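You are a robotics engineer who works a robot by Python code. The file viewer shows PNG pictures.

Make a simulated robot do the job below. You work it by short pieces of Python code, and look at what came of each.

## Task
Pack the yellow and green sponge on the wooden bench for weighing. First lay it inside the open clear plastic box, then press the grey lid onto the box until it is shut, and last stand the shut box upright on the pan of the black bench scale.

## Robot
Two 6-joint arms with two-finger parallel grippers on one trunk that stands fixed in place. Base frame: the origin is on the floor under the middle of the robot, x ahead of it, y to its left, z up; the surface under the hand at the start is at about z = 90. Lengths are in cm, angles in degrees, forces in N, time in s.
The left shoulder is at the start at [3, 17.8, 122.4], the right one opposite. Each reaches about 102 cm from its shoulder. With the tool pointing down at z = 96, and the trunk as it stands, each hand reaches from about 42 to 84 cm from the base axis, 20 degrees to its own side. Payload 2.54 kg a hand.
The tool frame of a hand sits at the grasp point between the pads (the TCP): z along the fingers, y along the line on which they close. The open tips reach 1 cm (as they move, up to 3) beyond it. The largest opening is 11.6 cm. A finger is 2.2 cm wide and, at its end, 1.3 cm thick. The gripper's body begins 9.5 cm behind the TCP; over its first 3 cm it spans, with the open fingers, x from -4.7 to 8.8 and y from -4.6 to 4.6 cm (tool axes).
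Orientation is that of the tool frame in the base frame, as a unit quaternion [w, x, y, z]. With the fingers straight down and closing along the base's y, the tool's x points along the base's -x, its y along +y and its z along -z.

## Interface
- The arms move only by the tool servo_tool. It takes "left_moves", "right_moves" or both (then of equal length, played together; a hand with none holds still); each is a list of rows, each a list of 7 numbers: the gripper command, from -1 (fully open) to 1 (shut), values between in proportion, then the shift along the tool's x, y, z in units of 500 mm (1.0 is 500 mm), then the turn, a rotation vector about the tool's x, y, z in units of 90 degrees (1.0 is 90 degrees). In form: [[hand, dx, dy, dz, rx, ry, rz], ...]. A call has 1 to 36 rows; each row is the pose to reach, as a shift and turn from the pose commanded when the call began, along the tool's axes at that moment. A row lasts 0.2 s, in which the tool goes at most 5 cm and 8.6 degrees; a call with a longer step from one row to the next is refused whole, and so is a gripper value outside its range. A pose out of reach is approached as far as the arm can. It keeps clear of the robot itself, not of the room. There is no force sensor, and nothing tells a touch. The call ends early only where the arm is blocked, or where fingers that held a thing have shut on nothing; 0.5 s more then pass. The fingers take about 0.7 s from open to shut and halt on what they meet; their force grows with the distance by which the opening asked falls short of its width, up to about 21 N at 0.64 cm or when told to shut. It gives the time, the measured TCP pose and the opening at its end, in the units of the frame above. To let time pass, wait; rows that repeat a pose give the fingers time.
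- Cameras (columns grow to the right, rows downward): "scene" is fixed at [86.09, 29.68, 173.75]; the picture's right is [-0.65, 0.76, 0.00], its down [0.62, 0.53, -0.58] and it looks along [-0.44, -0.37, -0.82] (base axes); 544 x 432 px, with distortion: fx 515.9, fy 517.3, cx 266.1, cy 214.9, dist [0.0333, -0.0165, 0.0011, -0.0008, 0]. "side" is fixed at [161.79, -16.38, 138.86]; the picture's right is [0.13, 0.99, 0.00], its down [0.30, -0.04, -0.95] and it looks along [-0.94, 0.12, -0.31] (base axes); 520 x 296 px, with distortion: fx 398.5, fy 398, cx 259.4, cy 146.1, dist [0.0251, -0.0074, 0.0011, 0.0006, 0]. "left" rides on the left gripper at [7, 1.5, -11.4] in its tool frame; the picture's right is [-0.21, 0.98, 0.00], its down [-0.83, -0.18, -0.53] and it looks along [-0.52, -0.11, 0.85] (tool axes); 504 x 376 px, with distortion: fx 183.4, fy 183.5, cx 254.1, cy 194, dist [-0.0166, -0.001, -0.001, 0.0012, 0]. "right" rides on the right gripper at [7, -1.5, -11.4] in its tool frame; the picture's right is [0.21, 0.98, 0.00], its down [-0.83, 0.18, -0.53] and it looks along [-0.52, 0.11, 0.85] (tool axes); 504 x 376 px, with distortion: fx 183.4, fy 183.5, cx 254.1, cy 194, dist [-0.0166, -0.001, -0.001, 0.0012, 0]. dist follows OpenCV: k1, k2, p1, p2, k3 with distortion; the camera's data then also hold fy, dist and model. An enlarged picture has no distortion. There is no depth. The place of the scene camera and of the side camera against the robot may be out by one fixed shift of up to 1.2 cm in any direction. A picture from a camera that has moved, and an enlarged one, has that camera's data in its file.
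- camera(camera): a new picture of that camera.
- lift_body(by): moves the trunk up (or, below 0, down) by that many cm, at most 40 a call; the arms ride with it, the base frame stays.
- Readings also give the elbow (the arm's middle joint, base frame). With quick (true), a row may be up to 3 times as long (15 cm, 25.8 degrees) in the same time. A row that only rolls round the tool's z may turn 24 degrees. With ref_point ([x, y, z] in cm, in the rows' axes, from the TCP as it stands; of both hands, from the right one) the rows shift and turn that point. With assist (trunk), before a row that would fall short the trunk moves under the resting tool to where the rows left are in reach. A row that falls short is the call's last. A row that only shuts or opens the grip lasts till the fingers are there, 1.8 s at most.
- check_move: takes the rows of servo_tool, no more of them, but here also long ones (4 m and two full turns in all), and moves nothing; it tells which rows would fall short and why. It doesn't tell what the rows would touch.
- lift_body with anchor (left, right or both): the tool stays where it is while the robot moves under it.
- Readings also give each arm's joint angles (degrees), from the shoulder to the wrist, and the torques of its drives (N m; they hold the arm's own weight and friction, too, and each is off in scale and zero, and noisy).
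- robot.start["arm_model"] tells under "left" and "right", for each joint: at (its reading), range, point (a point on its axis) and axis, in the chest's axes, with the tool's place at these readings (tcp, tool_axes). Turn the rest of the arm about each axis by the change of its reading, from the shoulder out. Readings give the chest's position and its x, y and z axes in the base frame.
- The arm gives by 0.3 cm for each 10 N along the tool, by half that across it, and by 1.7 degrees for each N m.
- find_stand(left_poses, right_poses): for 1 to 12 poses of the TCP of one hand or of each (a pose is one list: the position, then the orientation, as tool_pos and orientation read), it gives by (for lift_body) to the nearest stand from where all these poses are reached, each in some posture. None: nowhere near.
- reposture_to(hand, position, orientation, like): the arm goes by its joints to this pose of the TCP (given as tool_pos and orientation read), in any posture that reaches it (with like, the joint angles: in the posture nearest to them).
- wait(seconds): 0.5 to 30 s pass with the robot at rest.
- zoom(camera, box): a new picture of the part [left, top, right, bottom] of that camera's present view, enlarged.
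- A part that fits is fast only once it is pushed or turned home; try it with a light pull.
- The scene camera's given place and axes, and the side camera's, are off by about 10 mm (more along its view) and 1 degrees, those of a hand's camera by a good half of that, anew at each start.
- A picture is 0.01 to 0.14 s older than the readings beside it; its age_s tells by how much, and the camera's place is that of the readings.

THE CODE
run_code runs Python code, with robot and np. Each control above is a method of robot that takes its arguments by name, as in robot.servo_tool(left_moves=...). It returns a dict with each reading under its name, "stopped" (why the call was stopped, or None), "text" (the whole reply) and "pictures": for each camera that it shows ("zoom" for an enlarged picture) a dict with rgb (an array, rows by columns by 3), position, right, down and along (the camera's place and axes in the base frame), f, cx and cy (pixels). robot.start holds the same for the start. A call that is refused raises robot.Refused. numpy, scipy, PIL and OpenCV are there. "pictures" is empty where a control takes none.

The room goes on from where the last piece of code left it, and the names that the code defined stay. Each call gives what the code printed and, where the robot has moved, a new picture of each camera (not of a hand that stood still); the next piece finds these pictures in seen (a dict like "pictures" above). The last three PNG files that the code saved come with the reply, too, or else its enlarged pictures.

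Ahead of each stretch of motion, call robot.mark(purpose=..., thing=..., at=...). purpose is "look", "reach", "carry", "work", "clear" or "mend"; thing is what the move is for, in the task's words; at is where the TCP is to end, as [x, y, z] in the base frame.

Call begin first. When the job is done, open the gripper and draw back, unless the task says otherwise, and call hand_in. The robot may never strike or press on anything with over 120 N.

Request:
begin()

```text
The code runs in /workdir/runs/start0.
time_s: 0.0
left_tool_pos: [48.64, 20.91, 126.76]
left_orientation: [0.0, 0.0, 1.0, -0.001]
left_grip_width: 11.6
left_joint angles: [4.0, 5.5, 0.0, 100.6, 0.0, 89.9, -4.0]
left_joint torques: [0.3, -13.13, -0.28, -13.88, -0.06, 0.08, -0.05]
left_elbow: [6.49, 17.95, 157.79]
right_tool_pos: [50.97, -18.96, 122.35]
right_orientation: [0.0, 0.0, 1.0, 0.0]
right_grip_width: 11.6
right_joint angles: [1.4, 10.6, 0.0, 107.8, 0.0, 89.9, -1.4]
right_joint torques: [-0.24, -16.56, -1.18, -13.83, 0.11, 0.03, -0.11]
right_elbow: [9.41, -17.68, 157.39]
trunk travel left (down, up): [-27.1, 26.9]
chest position: [0.26, -0.07, 122.2]
chest axes: [[1.0, 0.0, -0.0024], [0.0, 1.0, -0.0001], [0.0024, 0.0001, 1.0]]
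at 0 s; pictures: scene, right, left, side
```

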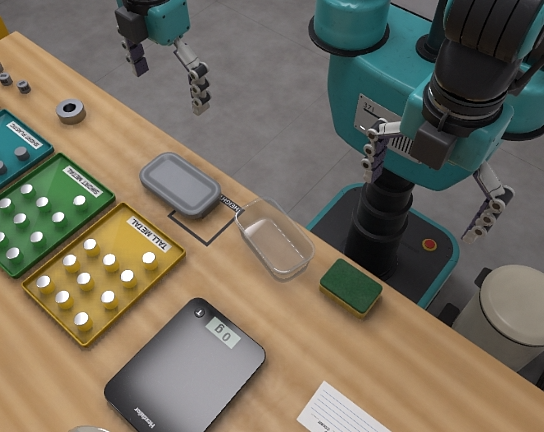

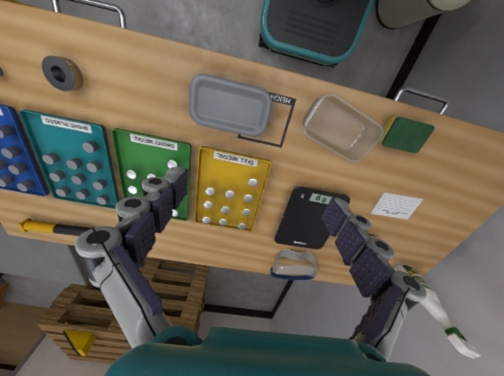

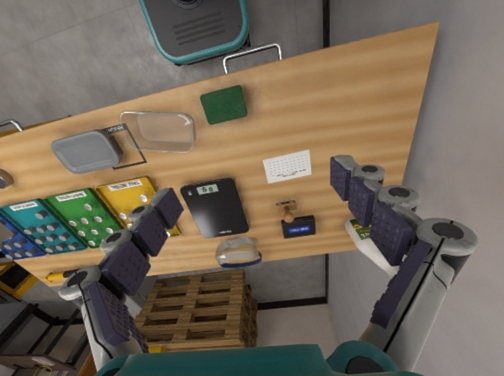

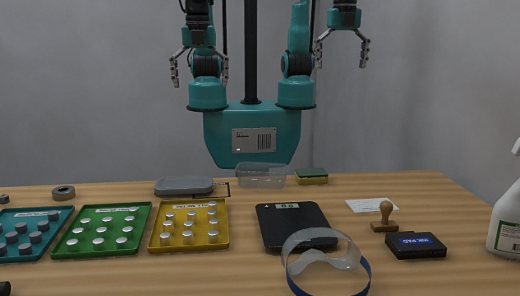

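```python
from PIL import Image
import cv2, json
print(robot.start.keys())
print(robot.start['arm_model'])
for k,p in robot.start['pictures'].items():
    print(k,{a:b for a,b in p.items() if a!='rgb'})
Z={}
def zoom(cam,box,name):
    r=robot.zoom(camera=cam,box=box); p=r['pictures']['zoom']; Z[name]=p
    Image.fromarray(p['rgb']).save(name+'.png')
    print(name,p['rgb'].shape,{a:b for a,b in p.items() if a!='rgb'})
    return p
zoom('scene',[225,185,330,290],'s_box')
zoom('scene',[130,135,235,240],'s_lid')
zoom('scene',[305,240,400,335],'s_sp')
```

```text
dict_keys(['stopped', 'text', 'time_s', 'left_tool_pos', 'left_orientation', 'left_grip_width', 'left_joint angles', 'left_joint torques', 'left_elbow', 'right_tool_pos', 'right_orientation', 'right_grip_width', 'right_joint angles', 'right_joint torques', 'right_elbow', 'trunk travel left (down, up)', 'chest position', 'chest axes', 'pictures', 'arm_model'])
{'left': {'at': [3.95, 5.47, 0.0, 100.59, 0.01, 89.91, -3.96], 'range': [[-129.0, 129.0], [-52.0, 84.0], [0.0, 0.0], [28.0, 167.0], [-164.0, 164.0], [-115.0, 115.0], [-172.0, 172.0]], 'point': [[2.74, 17.81, -16.24], [2.7, 17.81, 0.14], [3.68, 17.88, 10.7], [5.98, 18.04, 35.35], [38.0, 20.25, 29.43], [47.98, 20.94, 29.45], [48.0, 20.94, 22.95]], 'axis': [[-0.0024, -0.0001, 1.0], [0.0, 0.0, 0.0], [0.0, 0.0, 0.0], [0.0, 0.0, 0.0], [-0.9976, -0.0689, -0.0024], [-0.0689, 0.9976, -0.0002], [-0.004, -0.0001, 1.0]], 'slides': [False, False, False, False, False, False, False], 'tcp': [48.08, 20.94, 4.95], 'tool_axes': [[-1.0, 0.0, -0.004], [0.0, 1.0, 0.0001], [0.004, 0.0001, -1.0]]}, 'right': {'at': [1.36, 10.65, 0.0, 107.83, 0.0, 89.9, -1.36], 'range': [[-129.0, 129.0], [-52.0, 84.0], [0.0, 0.0], [28.0, 167.0], [-164.0, 164.0], [-115.0, 115.0], [-172.0, 172.0]], 'point':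 [[2.74, -17.82, -16.24], [2.7, -17.82, 0.14], [4.64, -17.87, 10.57], [9.15, -17.98, 34.9], [40.24, -18.71, 24.98], [50.23, -18.95, 25.01], [50.26, -18.95, 18.51]], 'axis': [[0.0024, 0.0001, -1.0], [0.0, 0.0, 0.0], [0.0, 0.0, 0.0], [0.0, 0.0, 0.0], [0.9997, -0.0237, 0.0024], [0.0237, 0.9997, 0.0001], [0.0041, 0.0, -1.0]], 'slides': [False, False, False, False, False, False, False], 'tcp': [50.33, -18.95, 0.51], 'tool_axes': [[-1.0, 0.0, -0.0041], [0.0, 1.0, 0.0], [0.0041, 0.0, -1.0]]}}
scene {'position': array([ 86.09,  29.68, 173.75]), 'right': array([-0.6506,  0.7594,  0.    ]), 'down': array([ 0.621 ,  0.5321, -0.5755]), 'along': array([-0.4371, -0.3744, -0.8178]), 'f': 515.9, 'cx': 266.1, 'cy': 214.9, 'fy': 517.3, 'dist': array([ 0.0333, -0.0165,  0.0011, -0.0008,  0.    ]), 'model': 'radial', 'age_s': 0.085}
right {'position': array([ 43.84, -20.44, 133.67]), 'right': array([-2.148e-01,  9.766e-01,  5.000e-04]), 'down': array([0.8265, 0.1815, 0.5328]), 'along': array([ 0.5203,  0.1149, -0.8462]), 'f': 183.4, 'cx': 254.1, 'cy': 194.0, 'fy': 183.5, 'dist': array([-0.0166, -0.001 , -0.001 ,  0.0012,  0.    ]), 'model': 'radial', 'age_s': 0.036}
left {'position': array([ 41.78,  22.67, 138.35]), 'right': array([2.149e-01, 9.766e-01, 1.000e-04]), 'down': array([ 0.8266, -0.182 ,  0.5326]), 'along': array([ 0.5202, -0.1143, -0.8464]), 'f': 183.4, 'cx': 254.1, 'cy': 194.0, 'fy': 183.5, 'dist': array([-0.0166, -0.001 , -0.001 ,  0.0012,  0.    ]), 'model': 'radial', 'age_s': 0.03}
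side {'position': array([161.79, -16.38, 138.86]), 'right': array([0.1284, 0.9917, 0.    ]), 'down': array([ 0.3029, -0.0392, -0.9522]), 'along': array([-0.9443,  0.1223, -0.3054]), 'f': 398.5, 'cx': 259.4, 'cy': 146.1, 'fy': 398.0, 'dist': array([ 0.0251, -0.0074,  0.0011,  0.0006,  0.    ]), 'model': 'radial', 'age_s': 0.058}
s_box (435, 544, 3) {'position': array([ 86.09,  29.68, 173.75]), 'right': array([-0.6506,  0.7594,  0.    ]), 'down': array([ 0.621 ,  0.5321, -0.5755]), 'along': array([-0.4371, -0.3744, -0.8178]), 'f': 2146.0, 'cx': 224.5, 'cy': 124.0, 'age_s': 0.085}
s_lid (435, 544, 3) {'position': array([ 86.09,  29.68, 173.75]), 'right': array([-0.6506,  0.7594,  0.    ]), 'down': array([ 0.621 ,  0.5321, -0.5755]), 'along': array([-0.4371, -0.3744, -0.8178]), 'f': 2146.0, 'cx': 618.7, 'cy': 331.0, 'age_s': 0.085}
s_sp (435, 544, 3) {'position': array([ 86.09,  29.68, 173.75]), 'right': array([-0.6506,  0.7594,  0.    ]), 'down': array([ 0.621 ,  0.5321, -0.5755]), 'along': array([-0.4371, -0.3744, -0.8178]), 'f': 2374.2, 'cx': -124.9, 'cy': -114.8, 'age_s': 0.085}
at 0 s; pictures: s_box.png, s_lid.png, s_sp.png
```

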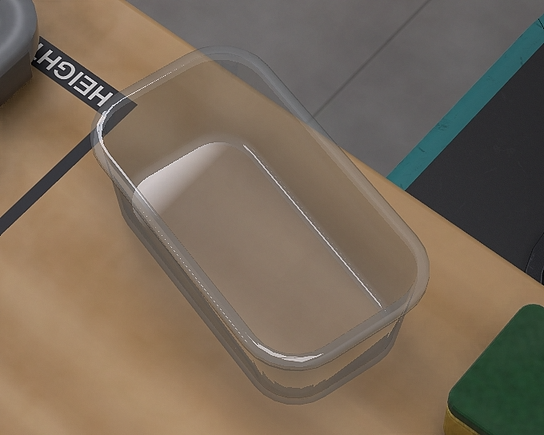

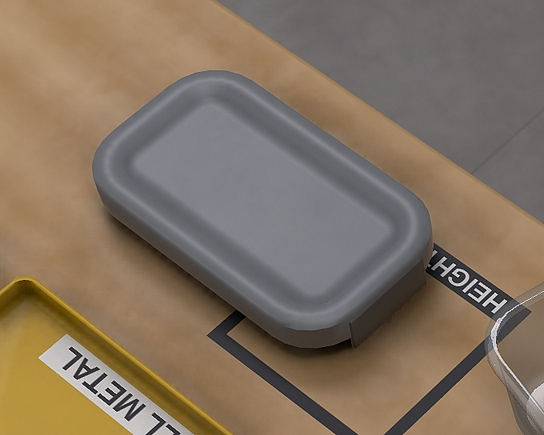

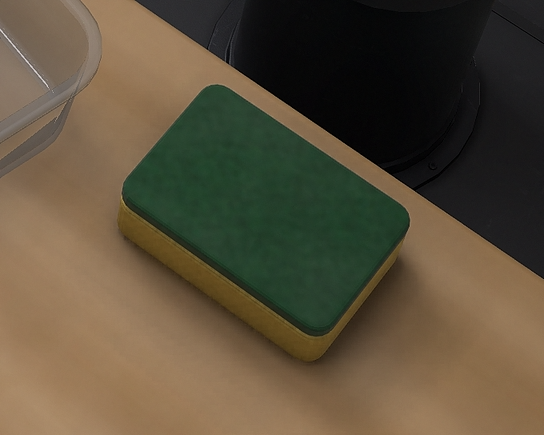

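```python
zoom('side',[220,150,305,200],'d_box')
zoom('side',[145,160,230,210],'d_lid')
zoom('side',[270,152,355,202],'d_sp')
```

```text
d_box (295, 520, 3) {'position': array([161.79, -16.38, 138.86]), 'right': array([0.1284, 0.9917, 0.    ]), 'down': array([ 0.3029, -0.0392, -0.9522]), 'along': array([-0.9443,  0.1223, -0.3054]), 'f': 2353.2, 'cx': 241.8, 'cy': -23.4, 'age_s': 0.058}
d_lid (295, 520, 3) {'position': array([161.79, -16.38, 138.86]), 'right': array([0.1284, 0.9917, 0.    ]), 'down': array([ 0.3029, -0.0392, -0.9522]), 'along': array([-0.9443,  0.1223, -0.3054]), 'f': 2353.2, 'cx': 683.8, 'cy': -82.0, 'age_s': 0.058}
d_sp (295, 520, 3) {'position': array([161.79, -16.38, 138.86]), 'right': array([0.1284, 0.9917, 0.    ]), 'down': array([ 0.3029, -0.0392, -0.9522]), 'along': array([-0.9443,  0.1223, -0.3054]), 'f': 2353.2, 'cx': -53.1, 'cy': -34.9, 'age_s': 0.058}
at 0 s; pictures: d_box.png, d_lid.png, d_sp.png
```

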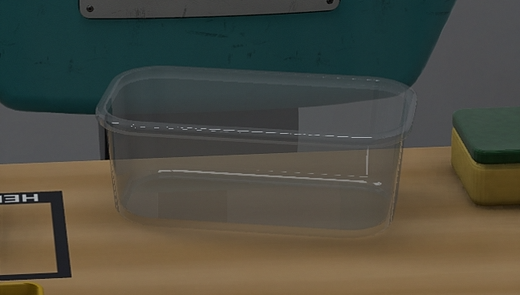

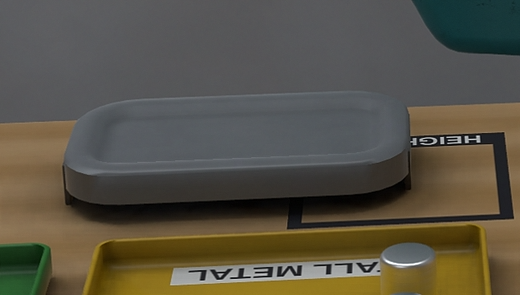

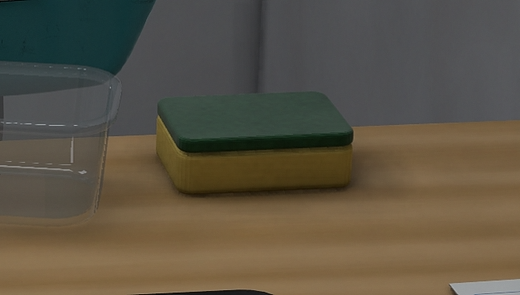

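```python
zoom('right',[180,60,300,150],'r_lid')
zoom('right',[285,80,405,170],'r_box')
zoom('left',[105,85,225,175],'l_box')
```

```text
r_lid (376, 504, 3) {'position': array([ 43.84, -20.44, 133.67]), 'right': array([-2.148e-01,  9.766e-01,  5.000e-04]), 'down': array([0.8265, 0.1815, 0.5328]), 'along': array([ 0.5203,  0.1149, -0.8462]), 'f': 755.8, 'cx': 311.5, 'cy': 557.7, 'age_s': 0.036}
r_box (376, 504, 3) {'position': array([ 43.84, -20.44, 133.67]), 'right': array([-2.148e-01,  9.766e-01,  5.000e-04]), 'down': array([0.8265, 0.1815, 0.5328]), 'along': array([ 0.5203,  0.1149, -0.8462]), 'f': 753.6, 'cx': -126.2, 'cy': 474.8, 'age_s': 0.036}
l_box (376, 504, 3) {'position': array([ 41.78,  22.67, 138.35]), 'right': array([2.149e-01, 9.766e-01, 1.000e-04]), 'down': array([ 0.8266, -0.182 ,  0.5326]), 'along': array([ 0.5202, -0.1143, -0.8464]), 'f': 750.6, 'cx': 623.1, 'cy': 453.7, 'age_s': 0.03}
at 0 s; pictures: r_lid.png, r_box.png, l_box.png
```

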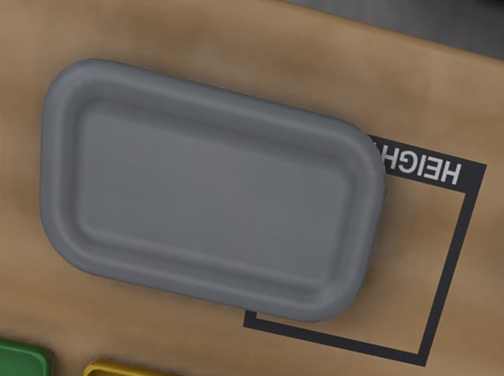

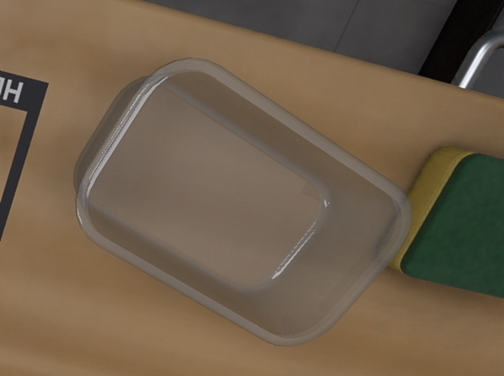

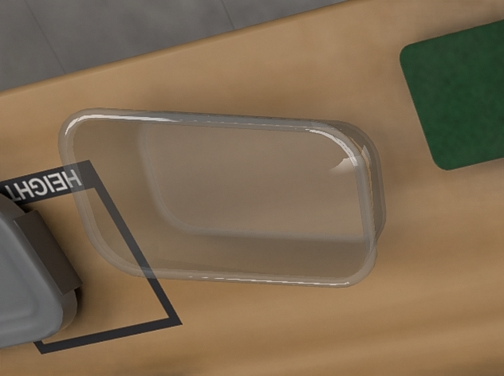

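```python
zoom('left',[180,70,270,138],'l_sp')
zoom('left',[40,105,160,195],'l_lid')
zoom('scene',[90,285,280,432],'s_scale')
```

```text
l_sp (376, 504, 3) {'position': array([ 41.78,  22.67, 138.35]), 'right': array([2.149e-01, 9.766e-01, 1.000e-04]), 'down': array([ 0.8266, -0.182 ,  0.5326]), 'along': array([ 0.5202, -0.1143, -0.8464]), 'f': 998.4, 'cx': 412.9, 'cy': 680.9, 'age_s': 0.03}
l_lid (376, 504, 3) {'position': array([ 41.78,  22.67, 138.35]), 'right': array([2.149e-01, 9.766e-01, 1.000e-04]), 'down': array([ 0.8266, -0.182 ,  0.5326]), 'along': array([ 0.5202, -0.1143, -0.8464]), 'f': 726.9, 'cx': 879.3, 'cy': 367.1, 'age_s': 0.03}
s_scale (435, 544, 3) {'position': array([ 86.09,  29.68, 173.75]), 'right': array([-0.6506,  0.7594,  0.    ]), 'down': array([ 0.621 ,  0.5321, -0.5755]), 'along': array([-0.4371, -0.3744, -0.8178]), 'f': 1484.5, 'cx': 503.9, 'cy': -191.9, 'age_s': 0.085}
at 0 s; pictures: l_sp.png, l_lid.png, s_scale.png
```

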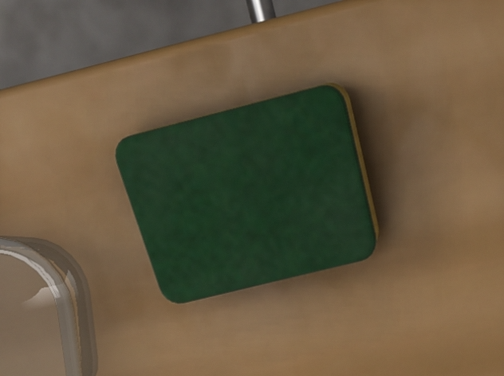

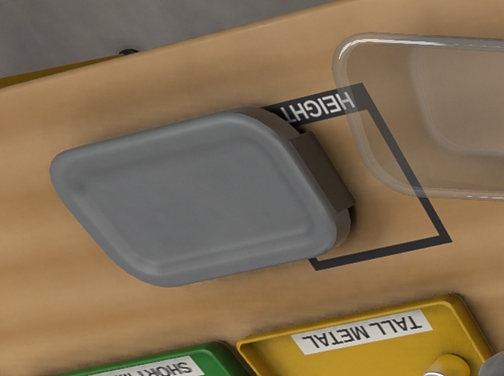

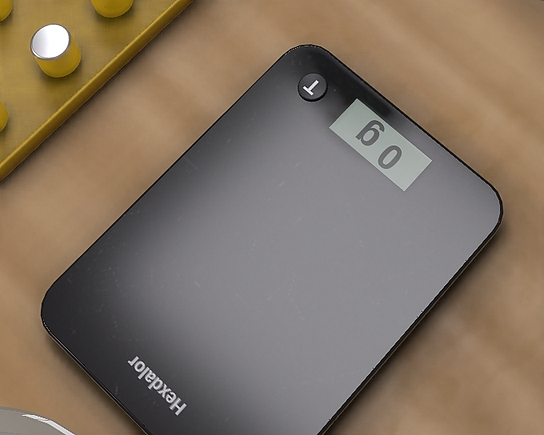

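```python
from scipy.spatial.transform import Rotation as Rot
from scipy.optimize import least_squares
np.set_printoptions(precision=2,suppress=True)
def ray(p,uv):
    u,v=uv
    if 'dist' in p and p.get('dist') is not None:
        K=np.array([[p['f'],0,p['cx']],[0,p.get('fy',p['f']),p['cy']],[0,0,1]])
        x,y=cv2.undistortPoints(np.array([[[u,v]]],float),K,np.array(p['dist'],float))[0,0]
    else:
        x=(u-p['cx'])/p['f']; y=(v-p['cy'])/p['f']
    d=x*np.array(p['right'])+y*np.array(p['down'])+np.array(p['along'])
    return np.array(p['position'],float),d/np.linalg.norm(d)
def onz(p,uv,z):
    o,d=ray(p,uv); return o+d*(z-o[2])/d[2]
def proj(p,X):
    X=np.atleast_2d(X)-np.array(p['position'])
    x=X@p['right']/(X@p['along']); y=X@p['down']/(X@p['along'])
    if 'dist' in p and p.get('dist') is not None:
        k1,k2,p1,p2,k3=p['dist']; r2=x*x+y*y; c=1+k1*r2+k2*r2**2
        x,y=x*c+2*p1*x*y+p2*(r2+2*x*x), y*c+p1*(r2+2*y*y)+2*p2*x*y
    return np.stack([x*p['f']+p['cx'],y*p.get('fy',p['f'])+p['cy']],1)
def tri(obs):
    A=np.zeros((3,3));b=np.zeros(3);R=[]
    for p,uv in obs:
        if isinstance(p,str): p=Z[p]
        o,d=ray(p,uv);M=np.eye(3)-np.outer(d,d);A+=M;b+=M@o;R.append((o,M))
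    X=np.linalg.solve(A,b)
    return X,[round(float(np.linalg.norm(M@(X-o))),2) for o,M in R]
PT={'A':[('s_box',(136,104)),('r_lid',(487,166)),('l_box',(89,160)),('d_box',(61,191))],
'B':[('r_lid',(425,367)),('l_box',(182,324)),('d_box',(71,278))],
'C':[('s_lid',(207,335)),('r_lid',(243,326)),('l_lid',(316,270)),('d_lid',(287,229))]}
for k,o in PT.items():
    print(k,tri(o))
    for n,uv in o: print('   ',n,onz(Z[n],uv,90))
zoom('right',[265,175,435,260],'r_scale')
zoom('left',[170,140,320,250],'l_scale')
zoom('side',[245,185,410,262],'d_scale')
```

```text
A (array([ 44.44, -11.3 ,  90.16]), [1.4, 1.12, 0.68, 0.93])
    s_box [ 43.2  -12.65  90.  ]
    r_lid [ 45.48 -10.8   90.  ]
    l_box [ 43.79 -11.16  90.  ]
    d_box [ 46.35 -11.08  90.  ]
B (array([ 55.64, -11.12,  89.6 ]), [0.81, 0.88, 0.3])
    r_lid [ 56.29 -10.83  90.  ]
    l_box [ 54.72 -11.17  90.  ]
    d_box [ 57.2 -11.2  90. ]
C (array([ 55.22, -22.21,  90.07]), [1.19, 1.08, 0.64, 0.77])
    s_lid [ 54.27 -23.41  90.  ]
    r_lid [ 56.23 -21.71  90.  ]
    l_lid [ 54.6  -21.95  90.  ]
    d_lid [ 56.88 -22.06  90.  ]
r_scale (376, 504, 3) {'position': array([ 43.84, -20.44, 133.67]), 'right': array([-0.21,  0.98,  0.  ]), 'down': array([0.83, 0.18, 0.53]), 'along': array([ 0.52,  0.11, -0.85]), 'f': 533.6, 'cx': -31.8, 'cy': 117.7, 'age_s': 0.036}
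l_scale (376, 504, 3) {'position': array([ 41.78,  22.67, 138.35]), 'right': array([0.21, 0.98, 0.  ]), 'down': array([ 0.83, -0.18,  0.53]), 'along': array([ 0.52, -0.11, -0.85]), 'f': 612.7, 'cx': 283.0, 'cy': 184.4, 'age_s': 0.03}
d_scale (295, 520, 3) {'position': array([161.79, -16.38, 138.86]), 'right': array([0.13, 0.99, 0.  ]), 'down': array([ 0.3 , -0.04, -0.95]), 'along': array([-0.94,  0.12, -0.31]), 'f': 1260.7, 'cx': 45.6, 'cy': -96.6, 'age_s': 0.058}
at 0 s; pictures: r_scale.png, l_scale.png, d_scale.png
```

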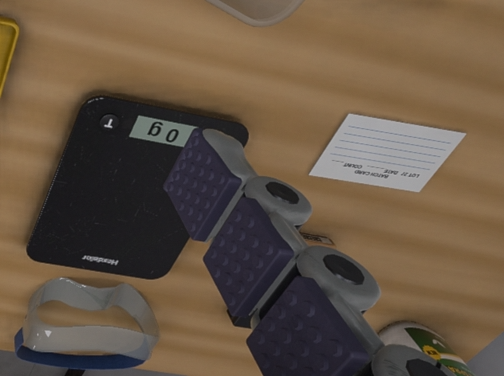

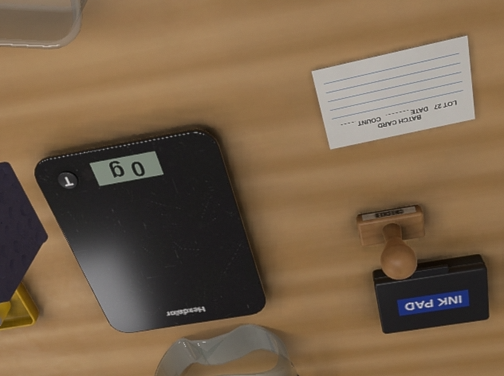

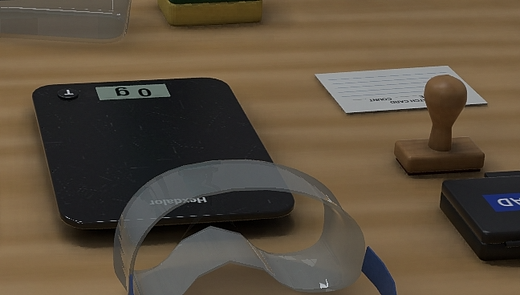

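```python
zoom('side',[160,35,250,100],'d_rh')
zoom('side',[300,15,390,80],'d_lh')
zoom('scene',[280,340,400,432],'s_card')
```

```text
d_rh (295, 520, 3) {'position': array([161.79, -16.38, 138.86]), 'right': array([0.13, 0.99, 0.  ]), 'down': array([ 0.3 , -0.04, -0.95]), 'along': array([-0.94,  0.12, -0.31]), 'f': 1810.2, 'cx': 506.8, 'cy': 504.9, 'age_s': 0.058}
d_lh (295, 520, 3) {'position': array([161.79, -16.38, 138.86]), 'right': array([0.13, 0.99, 0.  ]), 'down': array([ 0.3 , -0.04, -0.95]), 'along': array([-0.94,  0.12, -0.31]), 'f': 1810.2, 'cx': -127.8, 'cy': 595.0, 'age_s': 0.058}
s_card (435, 544, 3) {'position': array([ 86.09,  29.68, 173.75]), 'right': array([-0.65,  0.76,  0.  ]), 'down': array([ 0.62,  0.53, -0.58]), 'along': array([-0.44, -0.37, -0.82]), 'f': 2348.6, 'cx': -63.4, 'cy': -554.7, 'age_s': 0.085}
at 0 s; pictures: d_rh.png, d_lh.png, s_card.png
```

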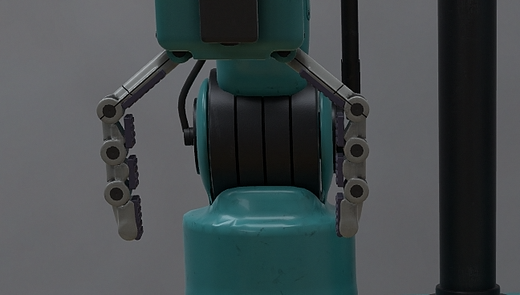

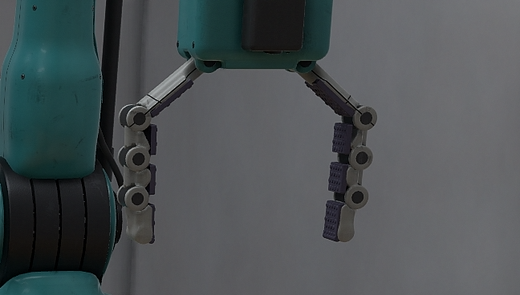

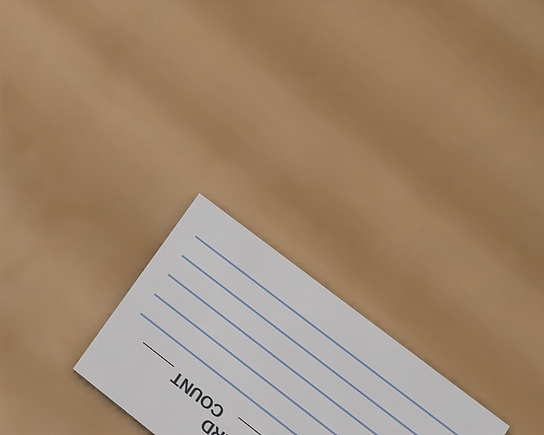

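```python
zoom('scene',[100,10,230,120],'s_rh')
zoom('scene',[345,100,525,250],'s_lh')
zoom('scene',[10,190,200,355],'s_tray')
```

```text
s_rh (435, 544, 3) {'position': array([ 86.09,  29.68, 173.75]), 'right': array([-0.65,  0.76,  0.  ]), 'down': array([ 0.62,  0.53, -0.58]), 'along': array([-0.44, -0.37, -0.82]), 'f': 2054.6, 'cx': 672.6, 'cy': 810.7, 'age_s': 0.085}
s_lh (435, 544, 3) {'position': array([ 86.09,  29.68, 173.75]), 'right': array([-0.65,  0.76,  0.  ]), 'down': array([ 0.62,  0.53, -0.58]), 'along': array([-0.44, -0.37, -0.82]), 'f': 1502.7, 'cx': -217.7, 'cy': 333.2, 'age_s': 0.085}
s_tray (435, 544, 3) {'position': array([ 86.09,  29.68, 173.75]), 'right': array([-0.65,  0.76,  0.  ]), 'down': array([ 0.62,  0.53, -0.58]), 'along': array([-0.44, -0.37, -0.82]), 'f': 1368.6, 'cx': 696.1, 'cy': 65.8, 'age_s': 0.085}
at 0 s; pictures: s_rh.png, s_lh.png, s_tray.png
```

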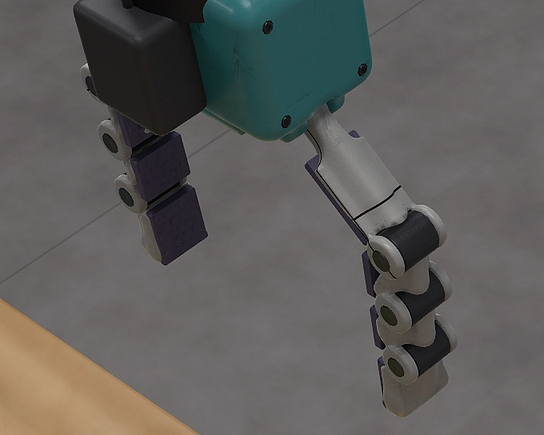

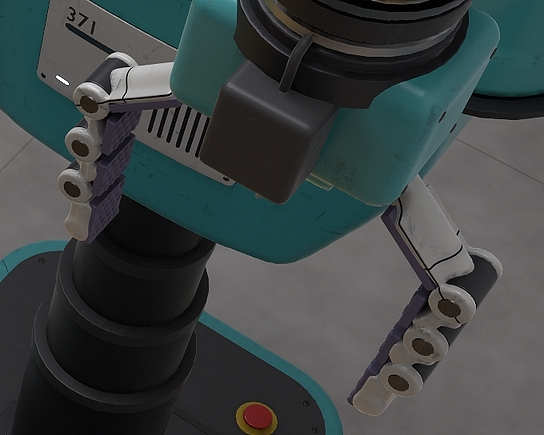

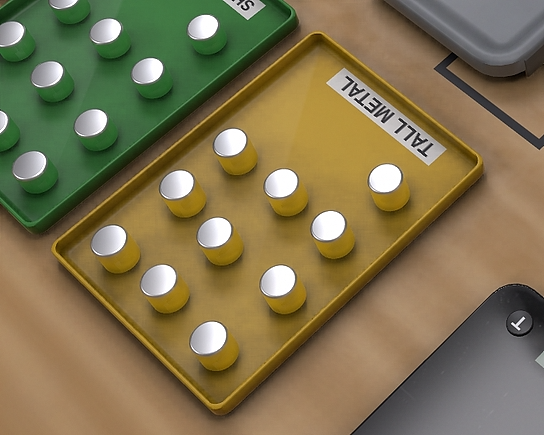

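```python
zoom('right',[130,120,380,300],'r_f')
zoom('left',[130,110,380,290],'l_f')
zoom('right',[170,135,300,240],'r_tray')
```

```text
r_f (376, 504, 3) {'position': array([ 43.84, -20.44, 133.67]), 'right': array([-0.21,  0.98,  0.  ]), 'down': array([0.83, 0.18, 0.53]), 'along': array([ 0.52,  0.11, -0.85]), 'f': 364.0, 'cx': 250.9, 'cy': 155.2, 'age_s': 0.036}
l_f (376, 504, 3) {'position': array([ 41.78,  22.67, 138.35]), 'right': array([0.21, 0.98, 0.  ]), 'down': array([ 0.83, -0.18,  0.53]), 'along': array([ 0.52, -0.11, -0.85]), 'f': 364.4, 'cx': 250.9, 'cy': 175.4, 'age_s': 0.03}
r_tray (376, 504, 3) {'position': array([ 43.84, -20.44, 133.67]), 'right': array([-0.21,  0.98,  0.  ]), 'down': array([0.83, 0.18, 0.53]), 'along': array([ 0.52,  0.11, -0.85]), 'f': 653.8, 'cx': 320.8, 'cy': 211.1, 'age_s': 0.036}
at 0 s; pictures: r_f.png, l_f.png, r_tray.png
```

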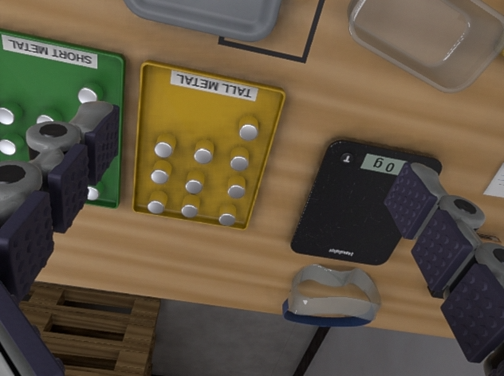

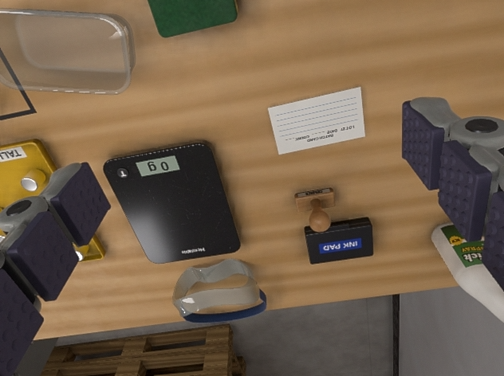

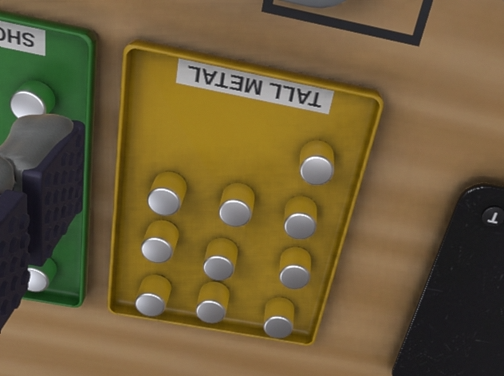

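```python
def zoom(cam,box,name):
    r=robot.zoom(camera=cam,box=box); p=r['pictures']['zoom']; p['cam']=cam; Z[name]=p
    Image.fromarray(p['rgb']).save(name+'.png')
    return p
for n,p in Z.items(): p['cam']={'s':'scene','d':'side','l':'left','r':'right'}[n[0]]
zoom('right',[70,155,205,255],'r_f1')
zoom('right',[305,185,440,300],'r_f2')
zoom('side',[135,190,245,260],'d_tray')
r=robot.camera(camera='left'); print(r.keys(), r['text'])
```

```text
dict_keys(['stopped', 'text', 'taken', 'pictures']) taken
at 0 s; pictures: r_f1.png, r_f2.png, d_tray.png
```

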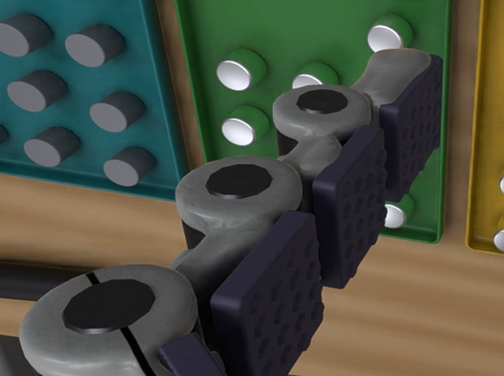

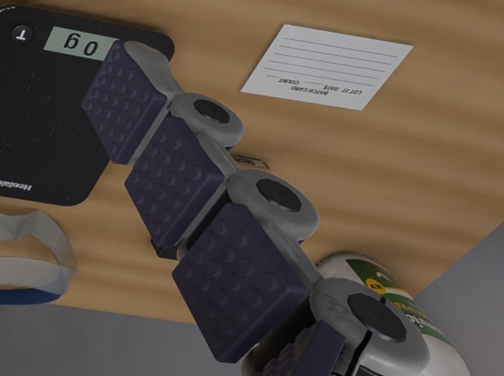

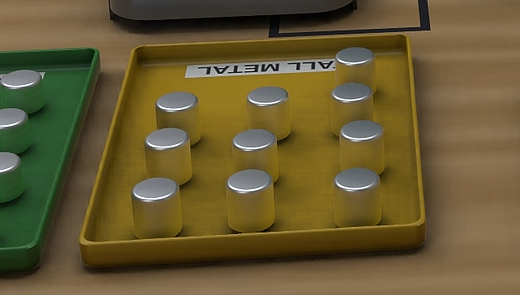

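```python
zoom('left',[55,180,200,295],'l_f1')
zoom('left',[320,140,480,255],'l_f2')
zoom('left',[60,160,180,250],'l_tray')
```

```text
at 0 s; pictures: l_f1.png, l_f2.png, l_tray.png
```

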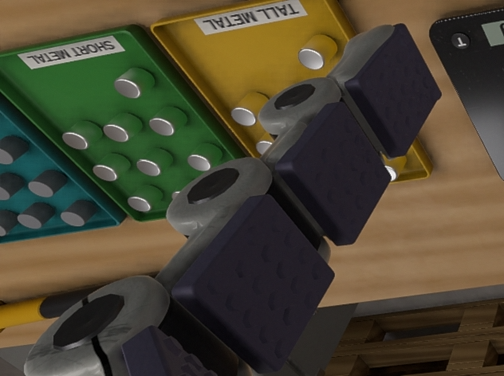

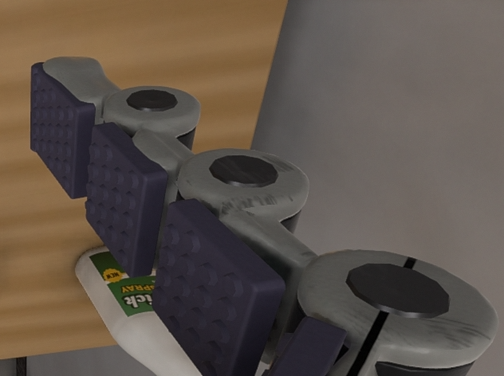

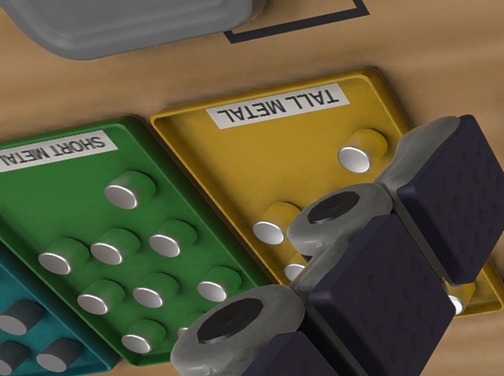

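```python
CAMS=['scene','side','left','right']
def q2R(q): return Rot.from_quat([q[1],q[2],q[3],q[0]]).as_matrix()
def corr(p,c):
    R=np.stack([p['right'],p['down'],p['along']],1).astype(float)
    q=dict(p); q['position']=np.array(p['position'])+R@c[:3]
    R2=R@Rot.from_rotvec(np.radians(c[3:6])).as_matrix()
    q['right'],q['down'],q['along']=R2.T
    return q
S0=robot.start
TP={'R0':(np.array(S0['right_tool_pos']),q2R(S0['right_orientation'])),'L0':(np.array(S0['left_tool_pos']),q2R(S0['left_orientation']))}
PT={'A':[('s_box',(136,104)),('s_lid',(531,311)),('r_lid',(487,166)),('r_box',(48,83)),('l_box',(89,160)),('l_lid',(363,83)),('d_box',(61,191)),('d_lid',(503,131))],
'B':[('r_lid',(425,367)),('l_box',(182,324)),('l_lid',(453,241)),('d_box',(71,278)),('d_lid',(514,219)),('s_tray',(541,148))],
'C':[('s_lid',(207,335)),('r_lid',(243,326)),('l_lid',(316,270)),('l_box',(42,353)),('d_lid',(287,229))],
'c1':[('s_card',(199,194)),('r_f2',(284,24)),('r_scale',(349,113)),('l_scale',(312,71)),('d_scale',(315,74))],
'c2':[('s_card',(74,369)),('r_f2',(241,91)),('r_scale',(309,174)),('l_scale',(331,148)),('d_scale',(346,112))],
'c3':[('s_card',(509,427)),('r_f2',(413,45)),('r_scale',(466,133)),('l_scale',(468,36)),('d_scale',(448,66))],
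'c4':[('r_f2',(363,110)),('r_scale',(420,191)),('l_scale',(474,119)),('d_scale',(487,103))],
'T':[('s_scale',(312,86)),('r_scale',(109,123)),('l_scale',(67,181)),('d_scale',(68,93))],
'D1':[('s_scale',(357,98)),('r_scale',(138,115)),('l_scale',(90,163)),('d_scale',(96,87))],
'D2':[('s_scale',(330,128)),('r_scale',(129,137)),('l_scale',(99,186)),('d_scale',(99,100))],
'D3':[('s_scale',(433,159)),('l_scale',(156,151)),('d_scale',(165,84))],
'D4':[('s_scale',(406,191)),('l_scale',(164,174)),('d_scale',(171,96))],
'm1':[('s_tray',(386,180)),('r_tray',(316,170)),('l_tray',(354,158)),('d_tray',(354,54))],
'm2':[('s_tray',(230,145)),('r_tray',(163,202)),('l_tray',(269,233)),('d_tray',(176,100))],
'm3':[('s_tray',(109,241)),('r_tray',(150,303)),('d_tray',(155,188))],
'm4':[('s_tray',(208,338)),('r_tray',(278,326)),('d_tray',(357,178))],
'g1':[('s_tray',(203,28)),('l_tray',(121,196)),('d_tray',(21,78))],
}
TABLE=['A','B','C','c1','c2','c3','c4']
# finger pins: (picture, toolpose, joint idx, xsign, ysign, uv)
FO=[]
def addf(n,tp,xs,ys,uvs):
    for j,uv in enumerate(uvs):
        if uv is not None: FO.append((n,tp,j,xs,ys,uv))
addf('d_rh','R0',-1,-1,[(109,110),(113,153),(117,194)]); addf('d_rh','R0',-1,1,[(357,109),(357,150),(356,190)])
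addf('d_lh','L0',-1,-1,[(140,119),(138,159),(137,199)]); addf('d_lh','L0',-1,1,[(366,118),(362,157),(357,197)])
addf('s_rh','R0',-1,-1,[None,(108,141),(126,196)]); addf('s_rh','R0',-1,1,[(381,260),(390,315),(397,367)])
addf('s_lh','L0',-1,-1,[(88,103),(80,148),(71,187)]); addf('s_lh','L0',-1,1,[(448,307),(422,346),(398,383)])
addf('r_f1','R0',1,-1,[(109,304),(239,180),(322,100)]); addf('r_f2','R0',1,1,[(377,317),(279,195),(211,110)])
addf('l_f1','L0',1,-1,[(88,320),(212,185),(294,96)]); addf('l_f2','L0',1,1,[(398,289),(244,169),(151,99)])
def ba(verbose=True):
    global CC,XP,FG,ZT
    names=list(PT)
    X0=np.array([tri(PT[k])[0] for k in names])
    x0=np.concatenate([np.zeros(24),[1.3,7.3,7.2,7.1,-6.9,-4.3,-1.8],[90],X0.ravel()])
    def res(x,det=False):
        cc={c:x[6*i:6*i+6] for i,c in enumerate(CAMS)}; fg=x[24:31]; zt=x[31]; X=x[32:].reshape(-1,3)
        cache={}
        def P(n):
            if n not in cache: cache[n]=corr(Z[n],cc[Z[n]['cam']])
            return cache[n]
        r=[];D=[]
        for k,Xk in zip(names,X):
            for n,uv in PT[k]:
                e=proj(P(n),Xk)[0]-uv; r+=list(e/1.2); D.append((k,n,e))
            if k in TABLE: r.append((Xk[2]-zt)/0.04)
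        for n,tp,j,xs,ys,uv in FO:
            t,R=TP[tp]; Xw=t+R@np.array([xs*fg[0],ys*fg[1+j],fg[4+j]])
            e=proj(P(n),Xw)[0]-uv; r+=list(e/(4 if Z[n]['cam'] in('left','right') else 1.5)); D.append((f'f{tp}{j}{ys}',n,e))
        for c in CAMS:
            s=(1.0,0.8) if c in('scene','side') else (0.4,0.45)
            r+=list(cc[c][:3]/s[0])+list(cc[c][3:]/s[1])
        r.append((zt-90)/1.0)
        return D if det else np.array(r)
    s=least_squares(res,x0,loss='soft_l1',f_scale=2)
    x=s.x; CC={c:x[6*i:6*i+6] for i,c in enumerate(CAMS)}; FG=x[24:31]; ZT=x[31]; XP=dict(zip(names,x[32:].reshape(-1,3)))
    cov=np.linalg.inv(s.jac.T@s.jac); sd=np.sqrt(np.diag(cov))
    if verbose:
        print('cost',s.cost,len(s.fun)); 
        for i,c in enumerate(CAMS): print(c,CC[c],sd[6*i:6*i+6])
        print('FG',FG,'ZT',ZT,sd[31])
        for i,k in enumerate(names): print(k,XP[k],sd[32+3*i:35+3*i])
        for k,n,e in res(x,True):
            if np.abs(e).max()>2: print('  ',k,n,e)
ba()
def C(n): return corr(Z[n],CC[Z[n]['cam']])
```

```text
cost 31.25482087791557 248
scene [ 0.38 -0.2  -0.84 -0.86 -0.28  0.49] [0.2  0.27 0.28 0.16 0.15 0.1 ]
side [ 0.83  0.14  0.59  0.43 -0.73 -0.4 ] [0.26 0.44 0.19 0.18 0.13 0.05]
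left [ 0.12 -0.1   0.54 -0.41 -0.33 -0.88] [0.04 0.18 0.28 0.17 0.07 0.09]
right [-0.57 -0.31 -0.86  0.42  0.02 -0.27] [0.05 0.18 0.28 0.19 0.09 0.09]
FG [ 1.18  7.18  7.13  7.07 -6.63 -4.23 -1.82] ZT 90.1131257461942 0.32691824807919045
A [ 44.55 -11.62  90.13] [0.12 0.05 0.33]
B [ 55.45 -11.57  90.08] [0.12 0.05 0.33]
C [ 55.49 -22.53  90.09] [0.12 0.05 0.33]
c1 [61.34 20.49 90.12] [0.12 0.05 0.33]
c2 [68.88 20.8  90.12] [0.12 0.05 0.33]
c3 [60.87 33.17 90.11] [0.13 0.06 0.33]
c4 [68.36 33.45 90.13] [0.14 0.09 0.33]
T [66.4  -2.56 92.05] [0.12 0.06 0.33]
D1 [65.15 -0.04 91.81] [0.12 0.06 0.33]
D2 [67.56 -0.03 91.82] [0.12 0.06 0.33]
D3 [65.09  5.98 91.82] [0.12 0.07 0.34]
D4 [67.48  6.02 91.81] [0.12 0.06 0.34]
m1 [ 64.92 -16.66  92.91] [0.12 0.06 0.33]
m2 [ 70.05 -27.08  92.93] [0.12 0.07 0.33]
m3 [ 80.04 -27.26  92.86] [0.13 0.07 0.34]
m4 [ 80.15 -16.61  92.88] [0.12 0.07 0.33]
g1 [ 64.81 -36.96  92.36] [0.13 0.08 0.34]
   fR01-1 s_rh [2.15 1.29]
   fL011 l_f2 [0.74 2.15]
at 0 s; pictures: none, as the robot has not moved
```

```python
def rrect(cx,cy,ang,L,W,r,z,n=12):
    # ang: direction of the long axis from base +x (deg)
    pts=[]
    for sx,sy,a0 in[(1,1,0),(-1,1,90),(-1,-1,180),(1,-1,270)]:
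        for a in np.radians(np.linspace(a0,a0+90,n)):
            pts.append([sx*(L/2-r)+r*np.cos(a),sy*(W/2-r)+r*np.sin(a)])
    pts=np.array(pts);c,s=np.cos(np.radians(ang)),np.sin(np.radians(ang))
    return np.c_[cx+c*pts[:,0]-s*pts[:,1],cy+s*pts[:,0]+c*pts[:,1],np.full(len(pts),z)]
def sdf(X,cx,cy,ang,L,W,r):
    c,s=np.cos(np.radians(ang)),np.sin(np.radians(ang))
    u=c*(X[0]-cx)+s*(X[1]-cy); v=-s*(X[0]-cx)+c*(X[1]-cy)
    q=np.array([abs(u)-L/2+r,abs(v)-W/2+r])
    return np.linalg.norm(np.maximum(q,0))+min(q.max(),0)-r
def fitrr(obs,x0,fix={}):
    cams={n:C(n) for n in obs}
    def res(x):
        r=[sdf(onz(cams[n],uv,x[6]),*x[:6])*(0.4 if n[0]=='d' else 1) for n in obs for uv in obs[n]]
        r+=[(x[i]-v)*10 for i,v in fix.items()]
        return np.array(r)
    s=least_squares(res,x0); print('fit',s.x,'rms',np.sqrt(np.mean(s.fun**2)).round(3)); return s.x
def overlay(n,curves,out,scale=2,p=None,gain=1.3):
    p=p or C(n); im=cv2.resize(np.clip(p['rgb']*gain,0,255).astype(np.uint8),None,fx=scale,fy=scale,interpolation=cv2.INTER_CUBIC)
    cols=[(255,0,0),(0,255,0),(0,128,255),(255,255,0),(255,0,255),(0,255,255)]
    for i,cv in enumerate(curves):
        uv=(proj(p,cv)+0.5)*scale-0.5
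        cv2.polylines(im,[np.round(uv*16).astype(np.int32)],True,cols[i%6],1,cv2.LINE_AA,4)
    if out: Image.fromarray(im).save(out)
    return im
sp=fitrr({'l_sp':[(170,123),(230,108),(290,93),(354,140),(364,185),(372,225),(330,268),(270,282),(210,297),(150,260),(137,218),(123,175),(119,143),(166,299),(371,254),(338,88)],
's_sp':[(260,107),(310,141),(370,181),(180,116),(150,153),(215,84),(409,218)],
'd_sp':[(200,96),(250,94),(300,92),(338,109)]},[44,16,90,9.5,6.8,0.8,93.2])
bx=fitrr({'r_box':[(250,85),(300,119),(350,154),(390,183),(411,215),(385,266),(350,306),(290,346),(230,327),(170,292),(120,262),(77,215),(100,150),(130,108),(190,58)],
'l_box':[(150,111),(220,115),(290,119),(59,140),(72,195),(90,240),(180,281),(260,285),(320,287),(375,255),(370,200),(345,130)],
's_box':[(91,135),(140,79),(175,59),(225,46),(290,90),(345,153),(400,218),(429,270),(380,331),(345,352),(295,370),(220,316),(170,254),(120,192)],
'd_box':[(96,113),(416,98),(200,67),(280,71),(350,74)]},[46,0,75,15,9.5,2.5,96])
lid=fitrr({'r_lid':[(150,70),(230,89),(310,109),(372,137),(385,180),(372,245),(345,309),(260,311),(180,293),(110,277),(55,250),(40,190),(42,130),(60,72)],
's_lid':[(125,122),(165,89),(215,70),(280,96),(340,139),(400,183),(96,155)],
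'l_lid':[(110,136),(190,114),(50,165),(75,213),(110,258),(160,286),(230,274),(290,262)],
'd_lid':[(170,98),(250,95),(330,91)]},[49,-24,90,16,10,3,92.2])
ims=[overlay(n,[rrect(*bx)],None,1) for n in['r_box','l_box']]
Image.fromarray(np.hstack(ims)).save('o1.png')
overlay('s_box',[rrect(*bx)],'o2.png'); overlay('d_box',[rrect(*bx),rrect(*sp)],'o3.png',gain=1.8);
```

```text
fit [45.79 14.52 92.01  9.35  6.42 -2.27 93.16] rms 0.06
fit [47.83 -1.47 75.17 16.27  9.16  2.72 95.97] rms 0.089
fit [ 48.96 -25.07  90.31  16.77   9.76   2.94  92.61] rms 0.061
at 0 s; pictures: o1.png, o2.png, o3.png
```

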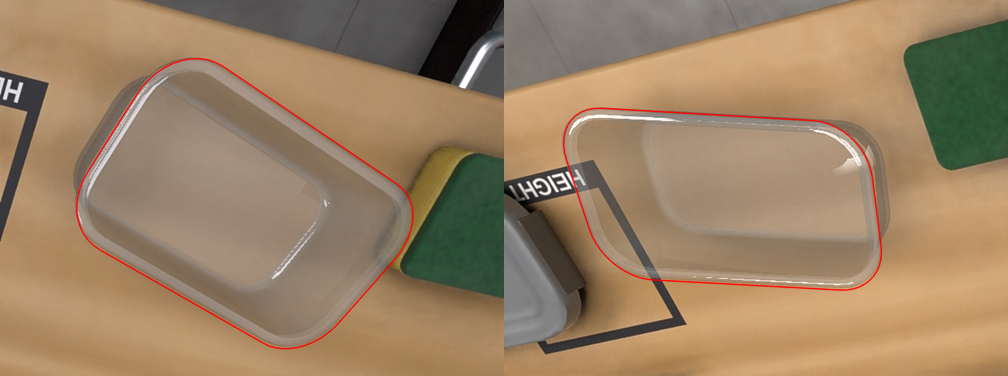

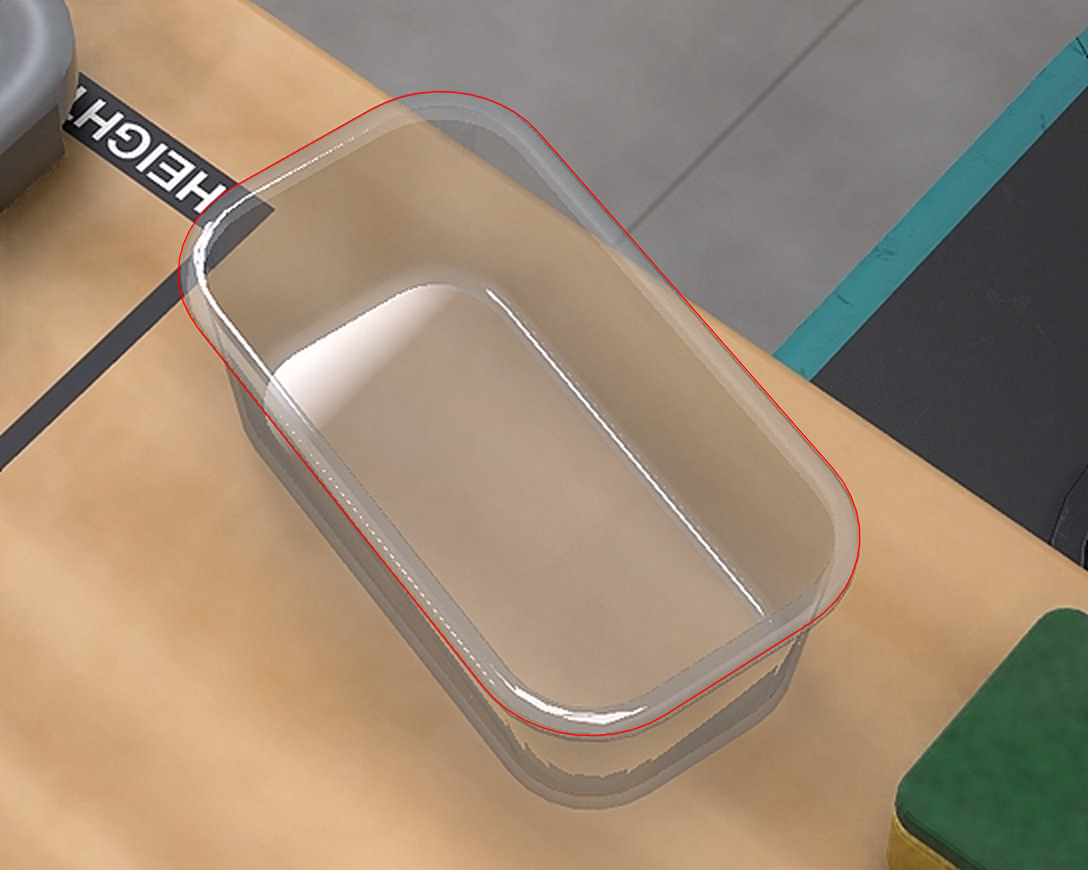

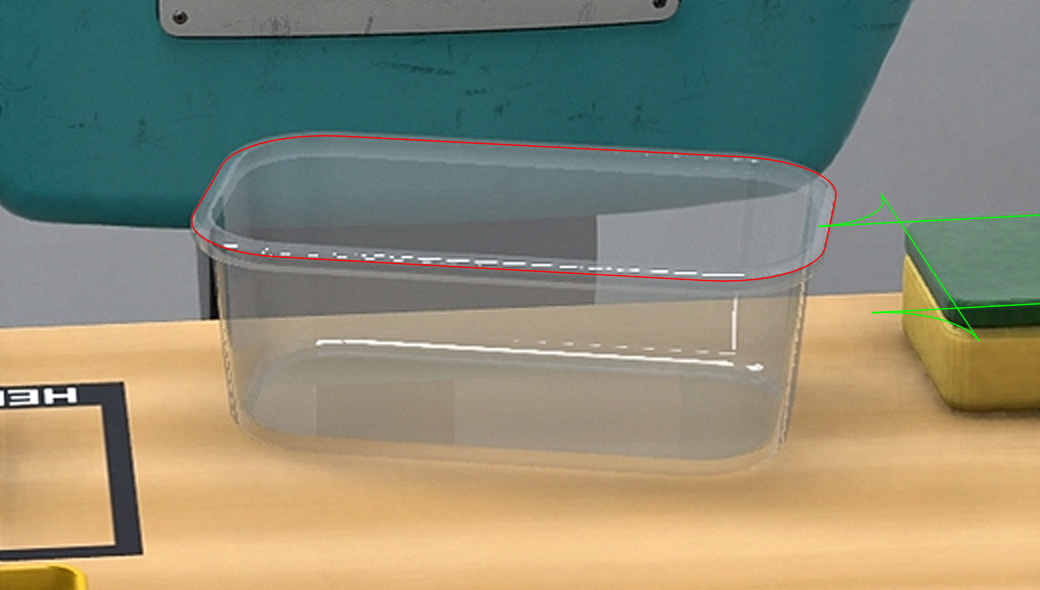

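```python
sp=fitrr({'l_sp':[(170,123),(230,108),(290,93),(354,140),(364,185),(372,225),(330,268),(270,282),(210,297),(150,260),(137,218),(123,175)],
's_sp':[(260,107),(310,141),(370,181),(180,116),(150,153)],
'd_sp':[(200,96),(250,94),(300,92),(338,109)]},[45,15,90,9.5,6.8,0.8,93.2],fix={5:0.8})
sc=fitrr({'s_scale':[(360,75),(420,124),(470,166),(250,88),(160,178),(80,258),(80,368),(120,404),(450,294),(380,371),(303,44),(502,205),(41,313)],
'l_scale':[(100,146),(160,132),(50,210),(90,290),(160,328),(220,319)]},[75,3,0,21,16,2,91.8],fix={6:91.8})
b=bx
cur=[rrect(*b),rrect(b[0],b[1],b[2],15.0,7.9,2.1,96.2),rrect(b[0],b[1],b[2],14.4,7.6,2.1,90.4),rrect(*sp),rrect(*sp[:6],90.1)]
Image.fromarray(np.hstack([overlay(n,cur,None,1) for n in['r_box','l_box','l_sp']])).save('o1.png')
overlay('s_box',cur,'o2.png')
Image.fromarray(np.vstack([overlay('d_box',cur,None,gain=1.8),overlay('d_lid',[rrect(*lid),rrect(*lid[:6],91.0),rrect(*lid[:6],90.1)],None,gain=1.8)])).save('o3.png')
def Ryaw(a): return Rot.from_euler('z',a,degrees=True).as_matrix()@np.diag([-1.,1,-1])
def R2q(R):
    q=Rot.from_matrix(R).as_quat(); return [q[3],q[0],q[1],q[2]]
for yaw in (90,-90):
  for P in ([49,-25,92.3],[47.8,-1.5,96],[74,3,98],[75.5,3,98],[75.5,3,102]):
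    print(yaw,P,robot.find_stand(right_poses=[P+R2q(Ryaw(yaw))])['text'])
print(robot.find_stand(left_poses=[[45.8,14.5,93]+R2q(Ryaw(2)),[47.8,-1.5,93]+R2q(Ryaw(-15))])['text'])
```

```text
fit [45.78 14.54 90.52  9.4   6.47  0.8  93.16] rms 0.026
fit [74.83  3.13  0.47 21.99 17.17  2.31 91.79] rms 0.136
90 [49, -25, 92.3] by: 0.0
90 [47.8, -1.5, 96] by: 0.0
90 [74, 3, 98] by: 0.0
90 [75.5, 3, 98] by: None
90 [75.5, 3, 102] by: None
-90 [49, -25, 92.3] by: 0.0
-90 [47.8, -1.5, 96] by: 0.0
-90 [74, 3, 98] by: 0.0
-90 [75.5, 3, 98] by: None
-90 [75.5, 3, 102] by: None
by: 0.0
at 0 s; pictures: scene, side, o1.png, o2.png, o3.png
```

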